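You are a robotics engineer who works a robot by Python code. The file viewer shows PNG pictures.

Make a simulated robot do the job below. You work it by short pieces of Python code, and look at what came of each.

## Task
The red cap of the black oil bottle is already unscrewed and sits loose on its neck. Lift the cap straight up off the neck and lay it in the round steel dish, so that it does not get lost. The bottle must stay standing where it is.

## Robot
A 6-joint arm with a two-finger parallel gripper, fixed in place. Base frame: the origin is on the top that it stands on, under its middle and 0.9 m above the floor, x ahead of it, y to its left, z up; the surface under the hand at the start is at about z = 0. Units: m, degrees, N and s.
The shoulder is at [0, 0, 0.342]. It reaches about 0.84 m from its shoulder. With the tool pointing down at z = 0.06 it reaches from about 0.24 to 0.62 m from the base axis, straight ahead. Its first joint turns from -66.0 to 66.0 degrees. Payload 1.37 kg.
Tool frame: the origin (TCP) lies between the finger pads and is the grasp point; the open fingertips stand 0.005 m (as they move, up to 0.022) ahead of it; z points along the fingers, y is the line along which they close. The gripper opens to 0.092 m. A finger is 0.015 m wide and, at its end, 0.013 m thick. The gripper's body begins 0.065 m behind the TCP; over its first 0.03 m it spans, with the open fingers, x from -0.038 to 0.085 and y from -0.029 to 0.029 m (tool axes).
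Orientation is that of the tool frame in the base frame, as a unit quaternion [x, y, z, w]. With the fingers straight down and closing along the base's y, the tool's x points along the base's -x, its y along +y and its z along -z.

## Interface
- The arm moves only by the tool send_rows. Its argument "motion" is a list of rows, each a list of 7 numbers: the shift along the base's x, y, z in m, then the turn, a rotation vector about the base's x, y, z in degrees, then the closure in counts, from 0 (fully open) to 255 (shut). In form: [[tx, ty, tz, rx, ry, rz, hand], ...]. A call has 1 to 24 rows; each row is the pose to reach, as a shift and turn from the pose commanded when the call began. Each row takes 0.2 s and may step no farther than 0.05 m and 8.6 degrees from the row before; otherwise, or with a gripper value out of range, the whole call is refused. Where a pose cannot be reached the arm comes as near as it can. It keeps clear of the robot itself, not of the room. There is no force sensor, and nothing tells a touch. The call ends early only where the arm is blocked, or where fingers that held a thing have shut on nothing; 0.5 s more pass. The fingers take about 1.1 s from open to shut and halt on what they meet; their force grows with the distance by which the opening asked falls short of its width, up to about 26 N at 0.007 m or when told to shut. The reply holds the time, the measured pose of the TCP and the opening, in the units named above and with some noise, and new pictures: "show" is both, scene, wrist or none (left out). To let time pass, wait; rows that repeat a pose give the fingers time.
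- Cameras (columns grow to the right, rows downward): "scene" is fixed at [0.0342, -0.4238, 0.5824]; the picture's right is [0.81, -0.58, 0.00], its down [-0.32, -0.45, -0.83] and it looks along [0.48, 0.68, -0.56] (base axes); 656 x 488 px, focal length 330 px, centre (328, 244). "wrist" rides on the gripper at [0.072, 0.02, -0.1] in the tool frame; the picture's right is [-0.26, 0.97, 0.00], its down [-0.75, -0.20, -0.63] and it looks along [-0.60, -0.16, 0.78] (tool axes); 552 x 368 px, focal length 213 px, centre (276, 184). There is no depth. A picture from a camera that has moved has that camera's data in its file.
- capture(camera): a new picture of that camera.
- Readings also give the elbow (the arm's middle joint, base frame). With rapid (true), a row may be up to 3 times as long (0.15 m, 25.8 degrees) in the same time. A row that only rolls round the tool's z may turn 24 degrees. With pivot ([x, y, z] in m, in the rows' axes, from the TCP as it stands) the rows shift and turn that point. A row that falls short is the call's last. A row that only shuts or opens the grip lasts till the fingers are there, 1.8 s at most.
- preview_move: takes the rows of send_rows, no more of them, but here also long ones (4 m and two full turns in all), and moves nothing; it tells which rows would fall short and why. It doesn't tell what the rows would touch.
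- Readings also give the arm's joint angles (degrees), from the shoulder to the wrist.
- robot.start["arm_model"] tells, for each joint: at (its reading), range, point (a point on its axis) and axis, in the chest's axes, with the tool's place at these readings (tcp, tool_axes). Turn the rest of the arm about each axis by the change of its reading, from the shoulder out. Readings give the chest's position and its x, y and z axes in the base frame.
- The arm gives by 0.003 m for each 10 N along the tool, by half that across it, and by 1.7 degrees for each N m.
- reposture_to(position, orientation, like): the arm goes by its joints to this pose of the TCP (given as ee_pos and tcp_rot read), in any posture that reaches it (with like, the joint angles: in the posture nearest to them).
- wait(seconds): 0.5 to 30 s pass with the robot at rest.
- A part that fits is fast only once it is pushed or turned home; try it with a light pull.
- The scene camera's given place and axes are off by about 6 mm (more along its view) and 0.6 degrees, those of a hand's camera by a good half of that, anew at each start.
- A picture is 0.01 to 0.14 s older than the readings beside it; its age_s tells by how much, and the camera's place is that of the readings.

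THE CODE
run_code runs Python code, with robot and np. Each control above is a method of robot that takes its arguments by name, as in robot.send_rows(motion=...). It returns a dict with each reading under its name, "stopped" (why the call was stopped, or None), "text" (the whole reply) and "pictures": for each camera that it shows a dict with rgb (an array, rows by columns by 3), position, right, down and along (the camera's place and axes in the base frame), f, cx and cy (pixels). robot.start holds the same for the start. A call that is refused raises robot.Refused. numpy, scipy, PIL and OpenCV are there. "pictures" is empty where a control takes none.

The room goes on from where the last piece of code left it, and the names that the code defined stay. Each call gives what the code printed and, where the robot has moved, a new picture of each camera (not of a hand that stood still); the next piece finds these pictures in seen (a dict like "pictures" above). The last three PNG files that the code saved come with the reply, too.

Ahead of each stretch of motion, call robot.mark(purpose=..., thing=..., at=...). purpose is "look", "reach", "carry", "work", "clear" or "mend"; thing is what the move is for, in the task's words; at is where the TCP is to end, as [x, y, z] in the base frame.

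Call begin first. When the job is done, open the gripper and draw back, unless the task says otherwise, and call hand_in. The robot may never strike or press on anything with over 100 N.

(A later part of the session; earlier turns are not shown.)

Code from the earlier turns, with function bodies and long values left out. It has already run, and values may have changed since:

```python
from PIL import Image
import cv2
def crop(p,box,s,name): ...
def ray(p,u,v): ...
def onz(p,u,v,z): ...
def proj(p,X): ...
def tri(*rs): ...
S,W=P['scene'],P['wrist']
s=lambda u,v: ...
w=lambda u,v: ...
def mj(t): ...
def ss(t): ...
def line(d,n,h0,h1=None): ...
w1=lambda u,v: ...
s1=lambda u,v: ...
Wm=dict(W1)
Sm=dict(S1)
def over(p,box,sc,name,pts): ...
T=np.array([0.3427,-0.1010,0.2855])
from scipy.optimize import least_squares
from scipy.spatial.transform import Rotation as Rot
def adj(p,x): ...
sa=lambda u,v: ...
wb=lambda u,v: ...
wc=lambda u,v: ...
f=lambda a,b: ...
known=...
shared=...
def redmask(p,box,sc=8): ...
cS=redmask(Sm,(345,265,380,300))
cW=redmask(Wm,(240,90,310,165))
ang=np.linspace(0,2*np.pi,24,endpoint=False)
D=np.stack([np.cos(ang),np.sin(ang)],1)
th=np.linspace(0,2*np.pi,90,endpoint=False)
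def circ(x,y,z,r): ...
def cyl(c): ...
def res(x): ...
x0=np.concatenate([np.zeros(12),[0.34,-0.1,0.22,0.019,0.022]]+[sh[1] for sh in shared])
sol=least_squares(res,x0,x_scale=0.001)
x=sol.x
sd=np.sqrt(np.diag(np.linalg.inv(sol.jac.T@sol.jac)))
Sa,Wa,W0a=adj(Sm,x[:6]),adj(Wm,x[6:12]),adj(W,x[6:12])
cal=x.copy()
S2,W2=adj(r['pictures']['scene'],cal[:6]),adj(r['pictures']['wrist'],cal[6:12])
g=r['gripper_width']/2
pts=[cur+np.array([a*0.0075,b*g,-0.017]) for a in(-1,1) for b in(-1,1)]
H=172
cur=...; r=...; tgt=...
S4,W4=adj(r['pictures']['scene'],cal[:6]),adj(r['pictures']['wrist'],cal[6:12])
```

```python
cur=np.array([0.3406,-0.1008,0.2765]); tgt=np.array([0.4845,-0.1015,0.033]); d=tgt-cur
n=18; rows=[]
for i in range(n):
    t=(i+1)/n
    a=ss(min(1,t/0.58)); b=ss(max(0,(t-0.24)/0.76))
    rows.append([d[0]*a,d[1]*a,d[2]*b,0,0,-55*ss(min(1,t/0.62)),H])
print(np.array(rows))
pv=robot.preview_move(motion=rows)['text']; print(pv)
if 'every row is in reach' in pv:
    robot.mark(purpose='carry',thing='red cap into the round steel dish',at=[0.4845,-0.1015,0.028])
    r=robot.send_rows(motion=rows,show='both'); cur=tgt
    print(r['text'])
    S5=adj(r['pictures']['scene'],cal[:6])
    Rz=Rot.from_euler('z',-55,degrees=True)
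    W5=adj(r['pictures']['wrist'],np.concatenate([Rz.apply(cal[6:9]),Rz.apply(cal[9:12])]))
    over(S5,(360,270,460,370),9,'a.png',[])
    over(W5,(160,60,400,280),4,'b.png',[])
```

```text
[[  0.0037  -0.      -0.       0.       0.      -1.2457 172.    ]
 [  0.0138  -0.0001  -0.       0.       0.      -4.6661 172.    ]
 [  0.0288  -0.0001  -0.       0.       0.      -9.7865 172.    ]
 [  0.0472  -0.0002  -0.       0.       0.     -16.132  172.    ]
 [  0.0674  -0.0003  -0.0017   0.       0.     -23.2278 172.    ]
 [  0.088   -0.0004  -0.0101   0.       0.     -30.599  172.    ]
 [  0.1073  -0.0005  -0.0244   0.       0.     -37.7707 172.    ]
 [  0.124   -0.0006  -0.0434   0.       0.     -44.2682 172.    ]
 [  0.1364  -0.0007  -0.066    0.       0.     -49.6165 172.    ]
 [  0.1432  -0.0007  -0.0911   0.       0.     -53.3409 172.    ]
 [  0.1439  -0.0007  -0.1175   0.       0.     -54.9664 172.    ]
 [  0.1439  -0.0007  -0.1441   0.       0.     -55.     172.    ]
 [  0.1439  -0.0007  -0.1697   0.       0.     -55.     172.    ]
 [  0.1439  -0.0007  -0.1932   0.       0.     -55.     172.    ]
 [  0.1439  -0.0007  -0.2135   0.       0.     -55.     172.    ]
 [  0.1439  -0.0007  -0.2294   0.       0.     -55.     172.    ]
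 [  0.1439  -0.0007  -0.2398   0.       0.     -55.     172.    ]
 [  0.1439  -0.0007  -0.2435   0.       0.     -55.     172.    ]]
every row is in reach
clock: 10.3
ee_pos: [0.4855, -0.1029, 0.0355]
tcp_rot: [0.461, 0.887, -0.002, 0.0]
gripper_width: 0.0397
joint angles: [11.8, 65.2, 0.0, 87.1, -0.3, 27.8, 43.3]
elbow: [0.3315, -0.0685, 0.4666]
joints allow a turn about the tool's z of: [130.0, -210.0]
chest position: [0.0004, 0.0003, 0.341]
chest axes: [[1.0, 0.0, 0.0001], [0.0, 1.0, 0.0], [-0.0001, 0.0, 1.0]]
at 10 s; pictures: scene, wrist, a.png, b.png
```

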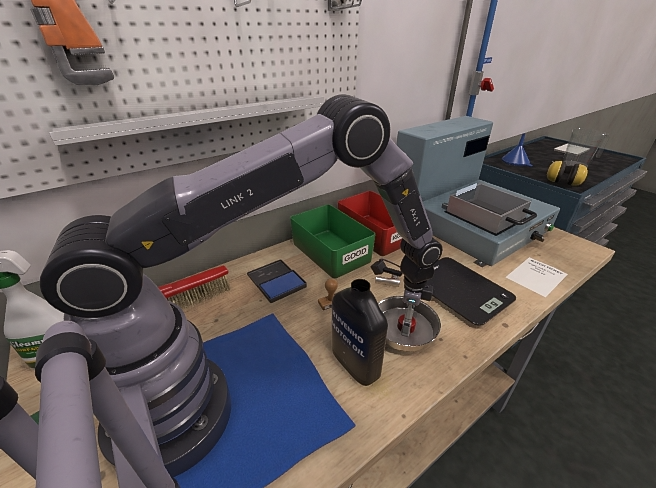

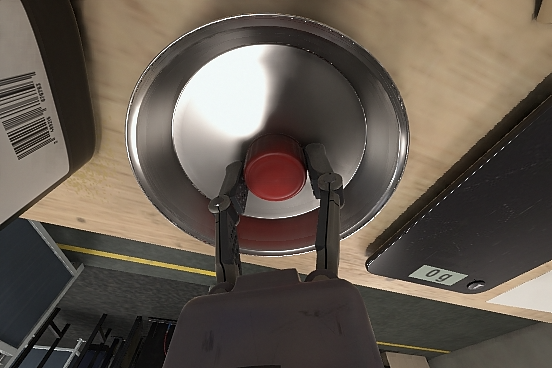

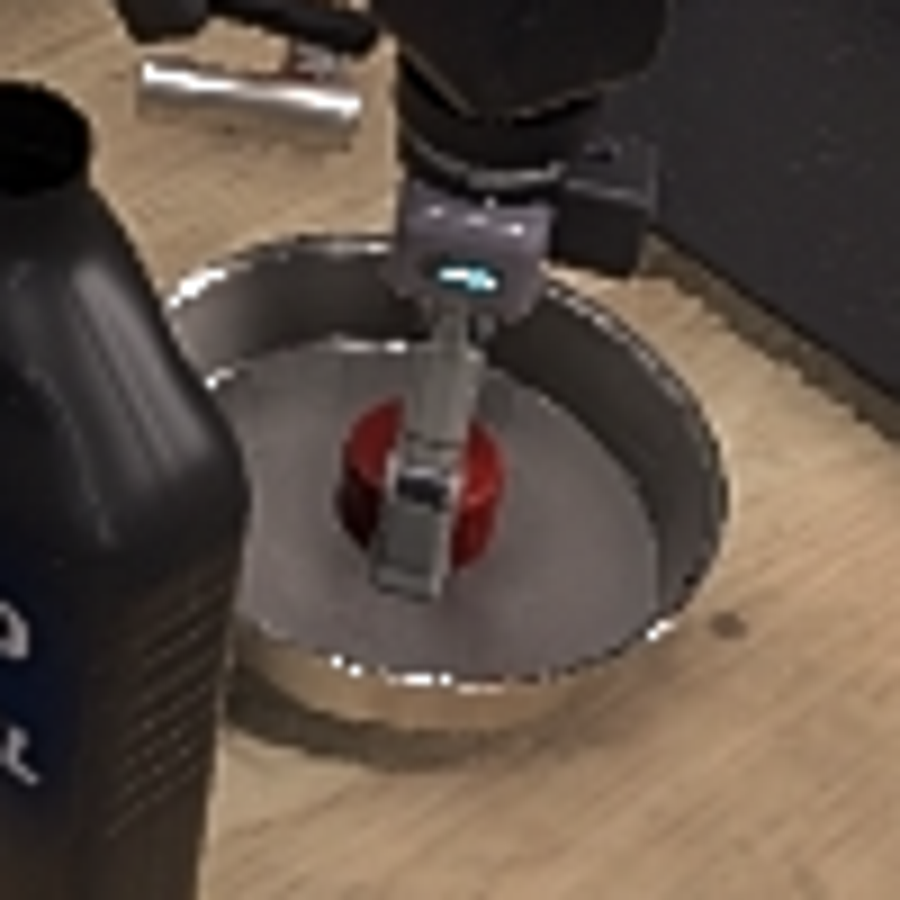

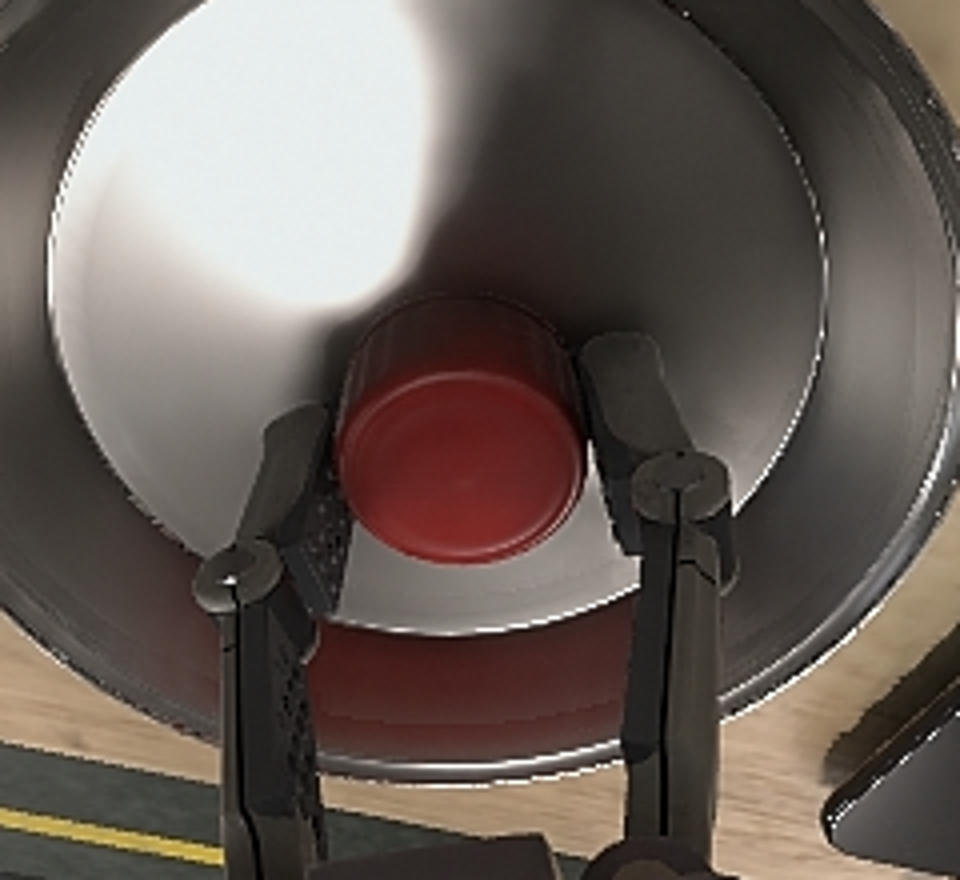

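```python
c5=robot.capture(camera='wrist')['pictures']['wrist']; print(c5['position'],c5['along'])
W5=adj(c5,np.concatenate([Rz.apply(cal[6:9]),Rz.apply(cal[9:12])]))
w5=lambda u,v:(160+u/4,60+v/4)
obs=[(W5,[w5(*p) for p in [(50,280),(70,170),(130,65),(130,495),(400,633),(500,630),(620,594),(770,470),(826,280),(795,160),(687,13)]]),
     (W0a,[w(*p) for p in [(232,390),(400,538),(480,497),(527,410),(510,272),(470,232),(390,211),(300,250),(290,510)]]),
     (Wa,[(240+u/8,90+v/8) for u,v in [(400,678),(500,673),(600,625),(672,530),(683,390),(650,320),(225,590)]]),
     (Sa,[s(*p) for p in [(600,350),(680,360),(510,368),(798,490)]])]
def rs(q):
    return np.array([np.linalg.norm(onz(c,*uv,q[2])[:2]-q[:2])-q[3] for c,l in obs for uv in l])
so=least_squares(rs,[0.484,-0.1,0.003,0.06]); print(so.x,so.fun)
over(W5,(120,10,420,270),3,'b.png',circ(*so.x))
tcp=np.array([0.4853,-0.1022,c5['position'][2]-0.1])
for z in (0.007,0.009,0.011,0.013): print(z,np.linalg.norm(onz(W5,*w5(455,293),z)[:2]-tcp[:2]))
```

```text
[ 0.4593 -0.0316  0.1359] [ 0.2127 -0.5889 -0.7797]
[ 0.4812 -0.1014  0.008   0.0638] [ 0.0012  0.001   0.0011  0.0017  0.0008 -0.0002 -0.0011 -0.0012 -0.001
 -0.0011  0.0003 -0.0005  0.0004  0.0009 -0.0005  0.0006  0.0001 -0.0011
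 -0.0029 -0.0004 -0.      0.0021  0.0028  0.0015  0.0005  0.0005 -0.0013
 -0.0035  0.0005 -0.0023  0.0011]
0.007 0.018006420486531304
0.009 0.01894693151697793
0.011 0.0198882736014983
0.013 0.02083033407208777
at 10 s; pictures: b.png
```

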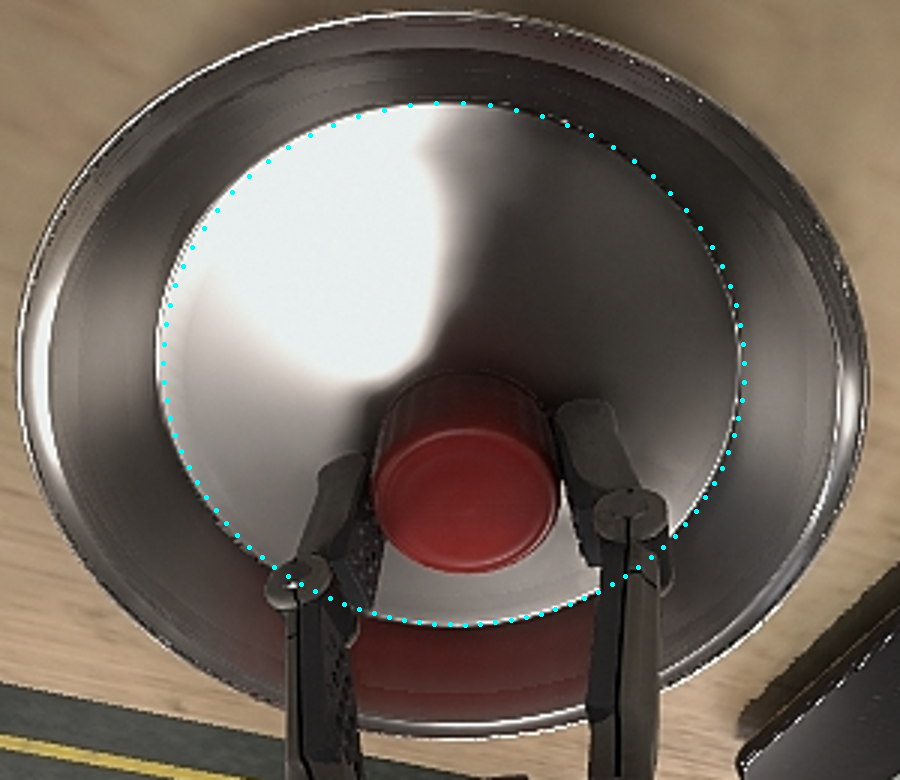

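```python
am=robot.start['arm_model']
def fk(q):
    X=np.array(am['tcp'])
    for i in reversed(range(7)):
        a=np.array(am['axis'][i]); p=np.array(am['point'][i])
        X=p+Rot.from_rotvec(a*np.radians(q[i]-am['at'][i])).apply(X-p)
    return X+[0.0004,0.0003,0.341]
for q in ([16.9,26.2,0,80.9,0,72.9,-16.9],[16.3,19.4,0,119,0,41.5,-16.3],[16.3,26.6,0,123.3,0,30,-16.3],[16.4,20.2,0,120,0,39.7,-16.4],r['joint angles']): print(fk(q))
# floor centre by the calibrated cameras, without prior
print(tri(ray(Sa,*s(625,465)),ray(W0a,*w(380,391)),ray(Wa,240+645/12,90+713/12)))
print(tri(ray(W0a,*w(380,391)),ray(Wa,240+645/12,90+713/12)))
for z in (0.002,0.005,0.008,0.011):
    out=[]
    for c,l in obs:
        p=np.array([onz(c,*uv,z)[:2] for uv in l])
        out.append(least_squares(lambda q:np.linalg.norm(p-q[:2],axis=1)-q[2],[0.48,-0.1,0.06]).x)
    print(z,*out[:3])
crop(W,(255,30,340,125),10,'a.png')
crop(W5,(225,110,335,210),9,'b.png')
```

```text
[ 0.4441 -0.1345  0.4015]
[ 0.3439 -0.1002  0.2846]
[ 0.3418 -0.0996  0.2255]
[ 0.3423 -0.1004  0.276 ]
[ 0.4855 -0.1016  0.0346]
(array([ 0.4825, -0.1018,  0.0068]), [np.float64(4.854991664941505e-05), np.float64(0.00046285804524448754), np.float64(0.0005054490017501267)])
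(array([ 0.4824, -0.1018,  0.0073]), [np.float64(0.0004778270026154758), np.float64(0.0004778270026154646)])
0.002 [ 0.481  -0.1052  0.067 ] [ 0.4835 -0.1005  0.0641] [ 0.4867 -0.1     0.0642]
0.005 [ 0.4805 -0.1034  0.0655] [ 0.4828 -0.1006  0.0637] [ 0.485  -0.0998  0.0637]
0.008 [ 0.4799 -0.1017  0.064 ] [ 0.4821 -0.1007  0.0633] [ 0.4833 -0.0996  0.0632]
0.011 [ 0.4794 -0.1     0.0624] [ 0.4814 -0.1008  0.063 ] [ 0.4815 -0.0995  0.0627]
at 10 s; pictures: a.png, b.png
```

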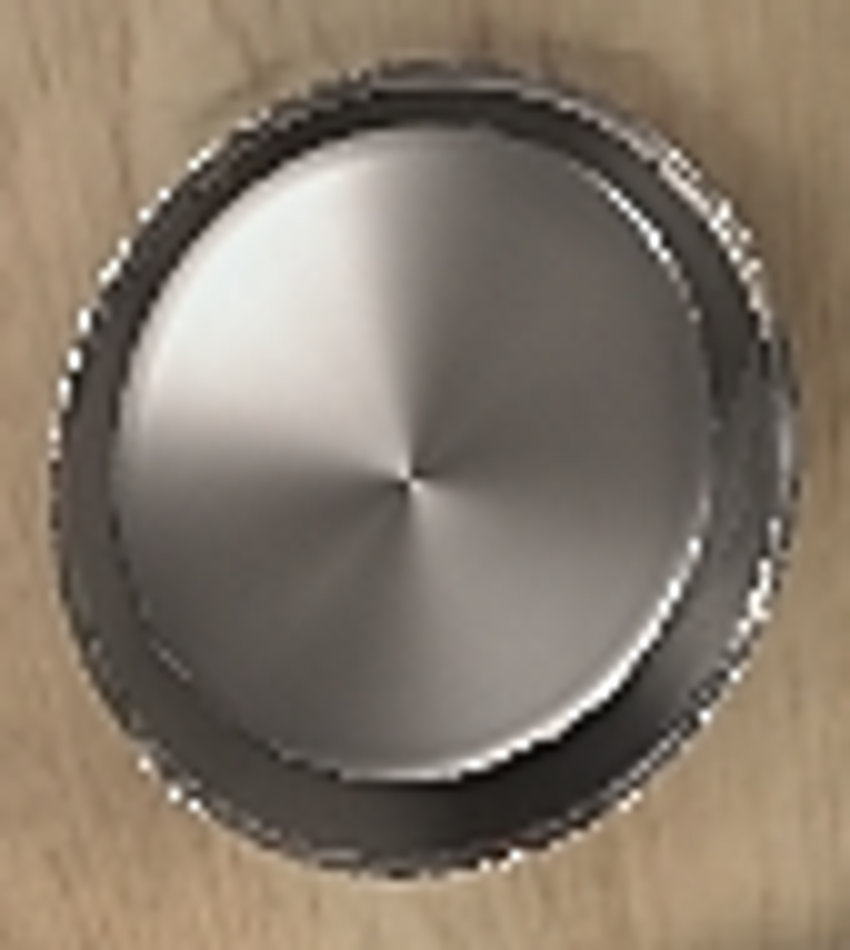

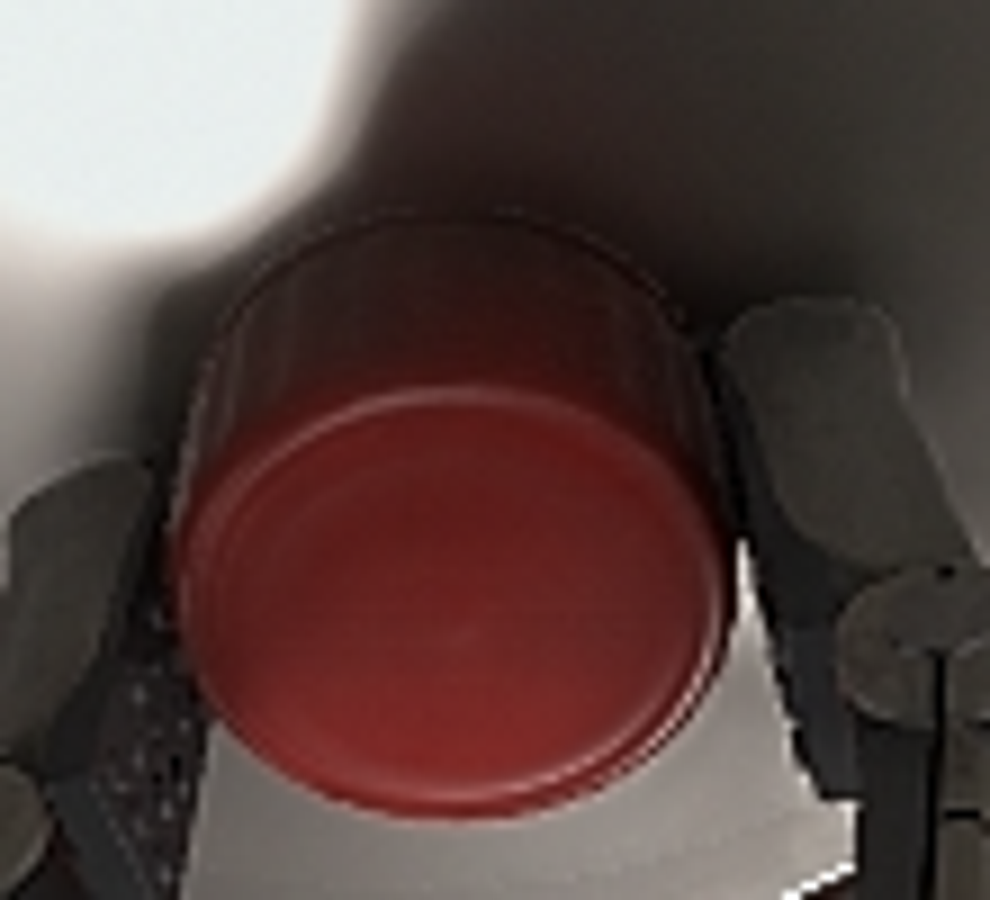

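```python
robot.mark(purpose='carry',thing='red cap onto the floor of the steel dish',at=[0.485,-0.102,0.0335])
r=robot.send_rows(motion=[[0,0,-0.002,0,0,0,H]],show='both'); print(r['text'],fk(r['joint angles']))
```

```text
clock: 10.7
ee_pos: [0.4856, -0.1029, 0.0355]
tcp_rot: [0.46, 0.888, -0.002, 0.001]
gripper_width: 0.0397
joint angles: [11.8, 65.2, 0.0, 87.1, -0.3, 27.8, 43.3]
elbow: [0.3315, -0.0685, 0.4666]
joints allow a turn about the tool's z of: [130.0, -210.0]
chest position: [0.0004, 0.0003, 0.341]
chest axes: [[1.0, 0.0, 0.0002], [0.0, 1.0, 0.0], [-0.0002, 0.0, 1.0]] [ 0.4855 -0.1016  0.0346]
at 11 s; pictures: scene, wrist
```

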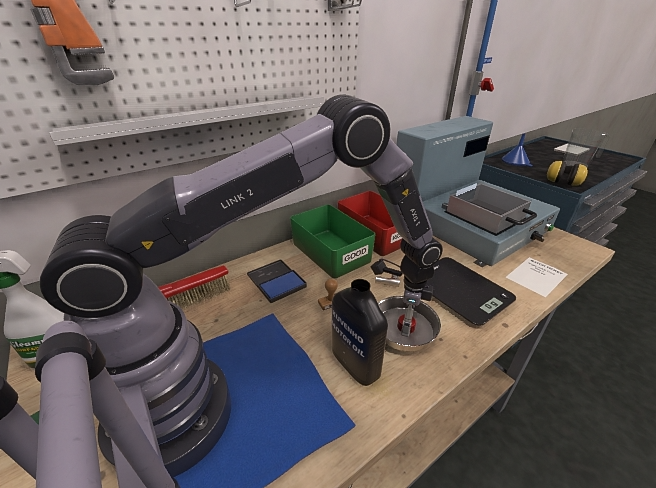

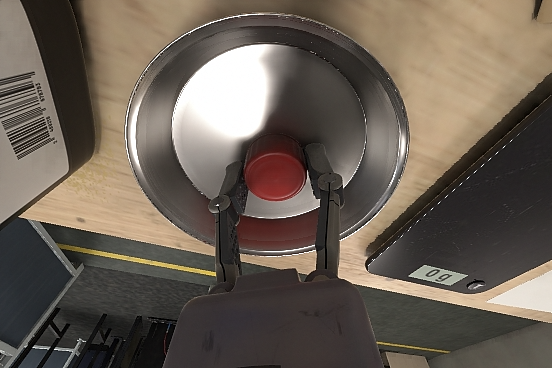

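```python
robot.mark(purpose='clear',thing='red cap in the steel dish',at=[0.485,-0.102,0.20])
rows=[[0,0,0.004,0,0,0,150],[0,0,0.004,0,0,0,85]]+[[0,0,0.004+0.165*ss((i+1)/8),0,0,0,85*(1-max(0,i-1)/6)] for i in range(8)]
r=robot.send_rows(motion=rows,show='both'); print(r['text'])
S6=r['pictures']['scene']
a=Image.fromarray(np.hstack([S['rgb'][250:400,300:460],S6['rgb'][250:400,300:460]])); a.resize((a.width*4,a.height*4),Image.BICUBIC).save('a.png')
```

```text
clock: 13.6
ee_pos: [0.4838, -0.1009, 0.199]
tcp_rot: [0.46, 0.888, 0.0, -0.002]
gripper_width: 0.0915
joint angles: [11.8, 45.3, 0.0, 90.3, 0.1, 44.6, 42.9]
elbow: [0.2694, -0.0577, 0.5741]
joints allow a turn about the tool's z of: [130.0, -210.0]
chest position: [0.0004, 0.0003, 0.341]
chest axes: [[1.0, 0.0, 0.0], [0.0, 1.0, 0.0], [0.0, 0.0, 1.0]]
at 14 s; pictures: scene, wrist, a.png
```

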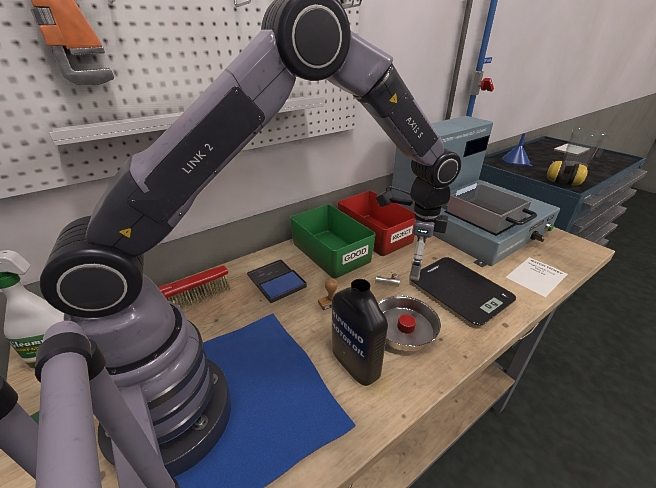

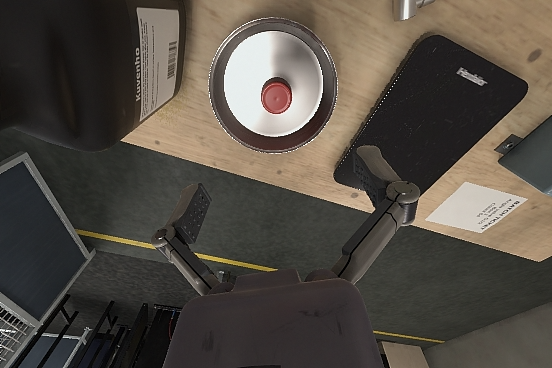

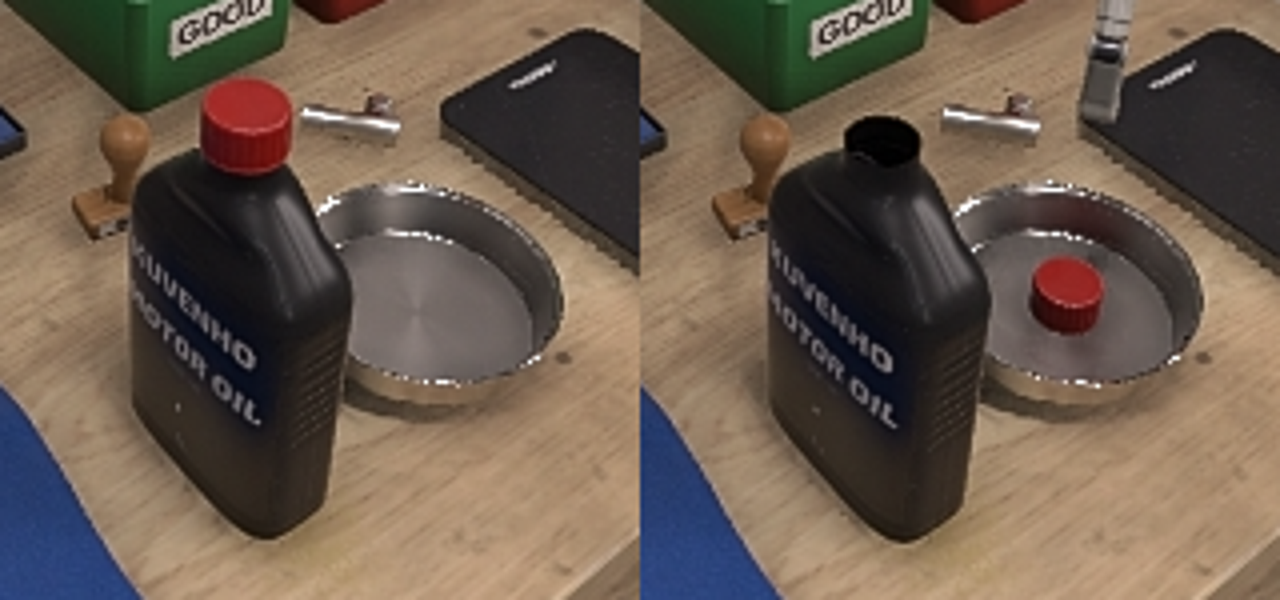

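Request:
hand_in()

```text
Handed in.
```

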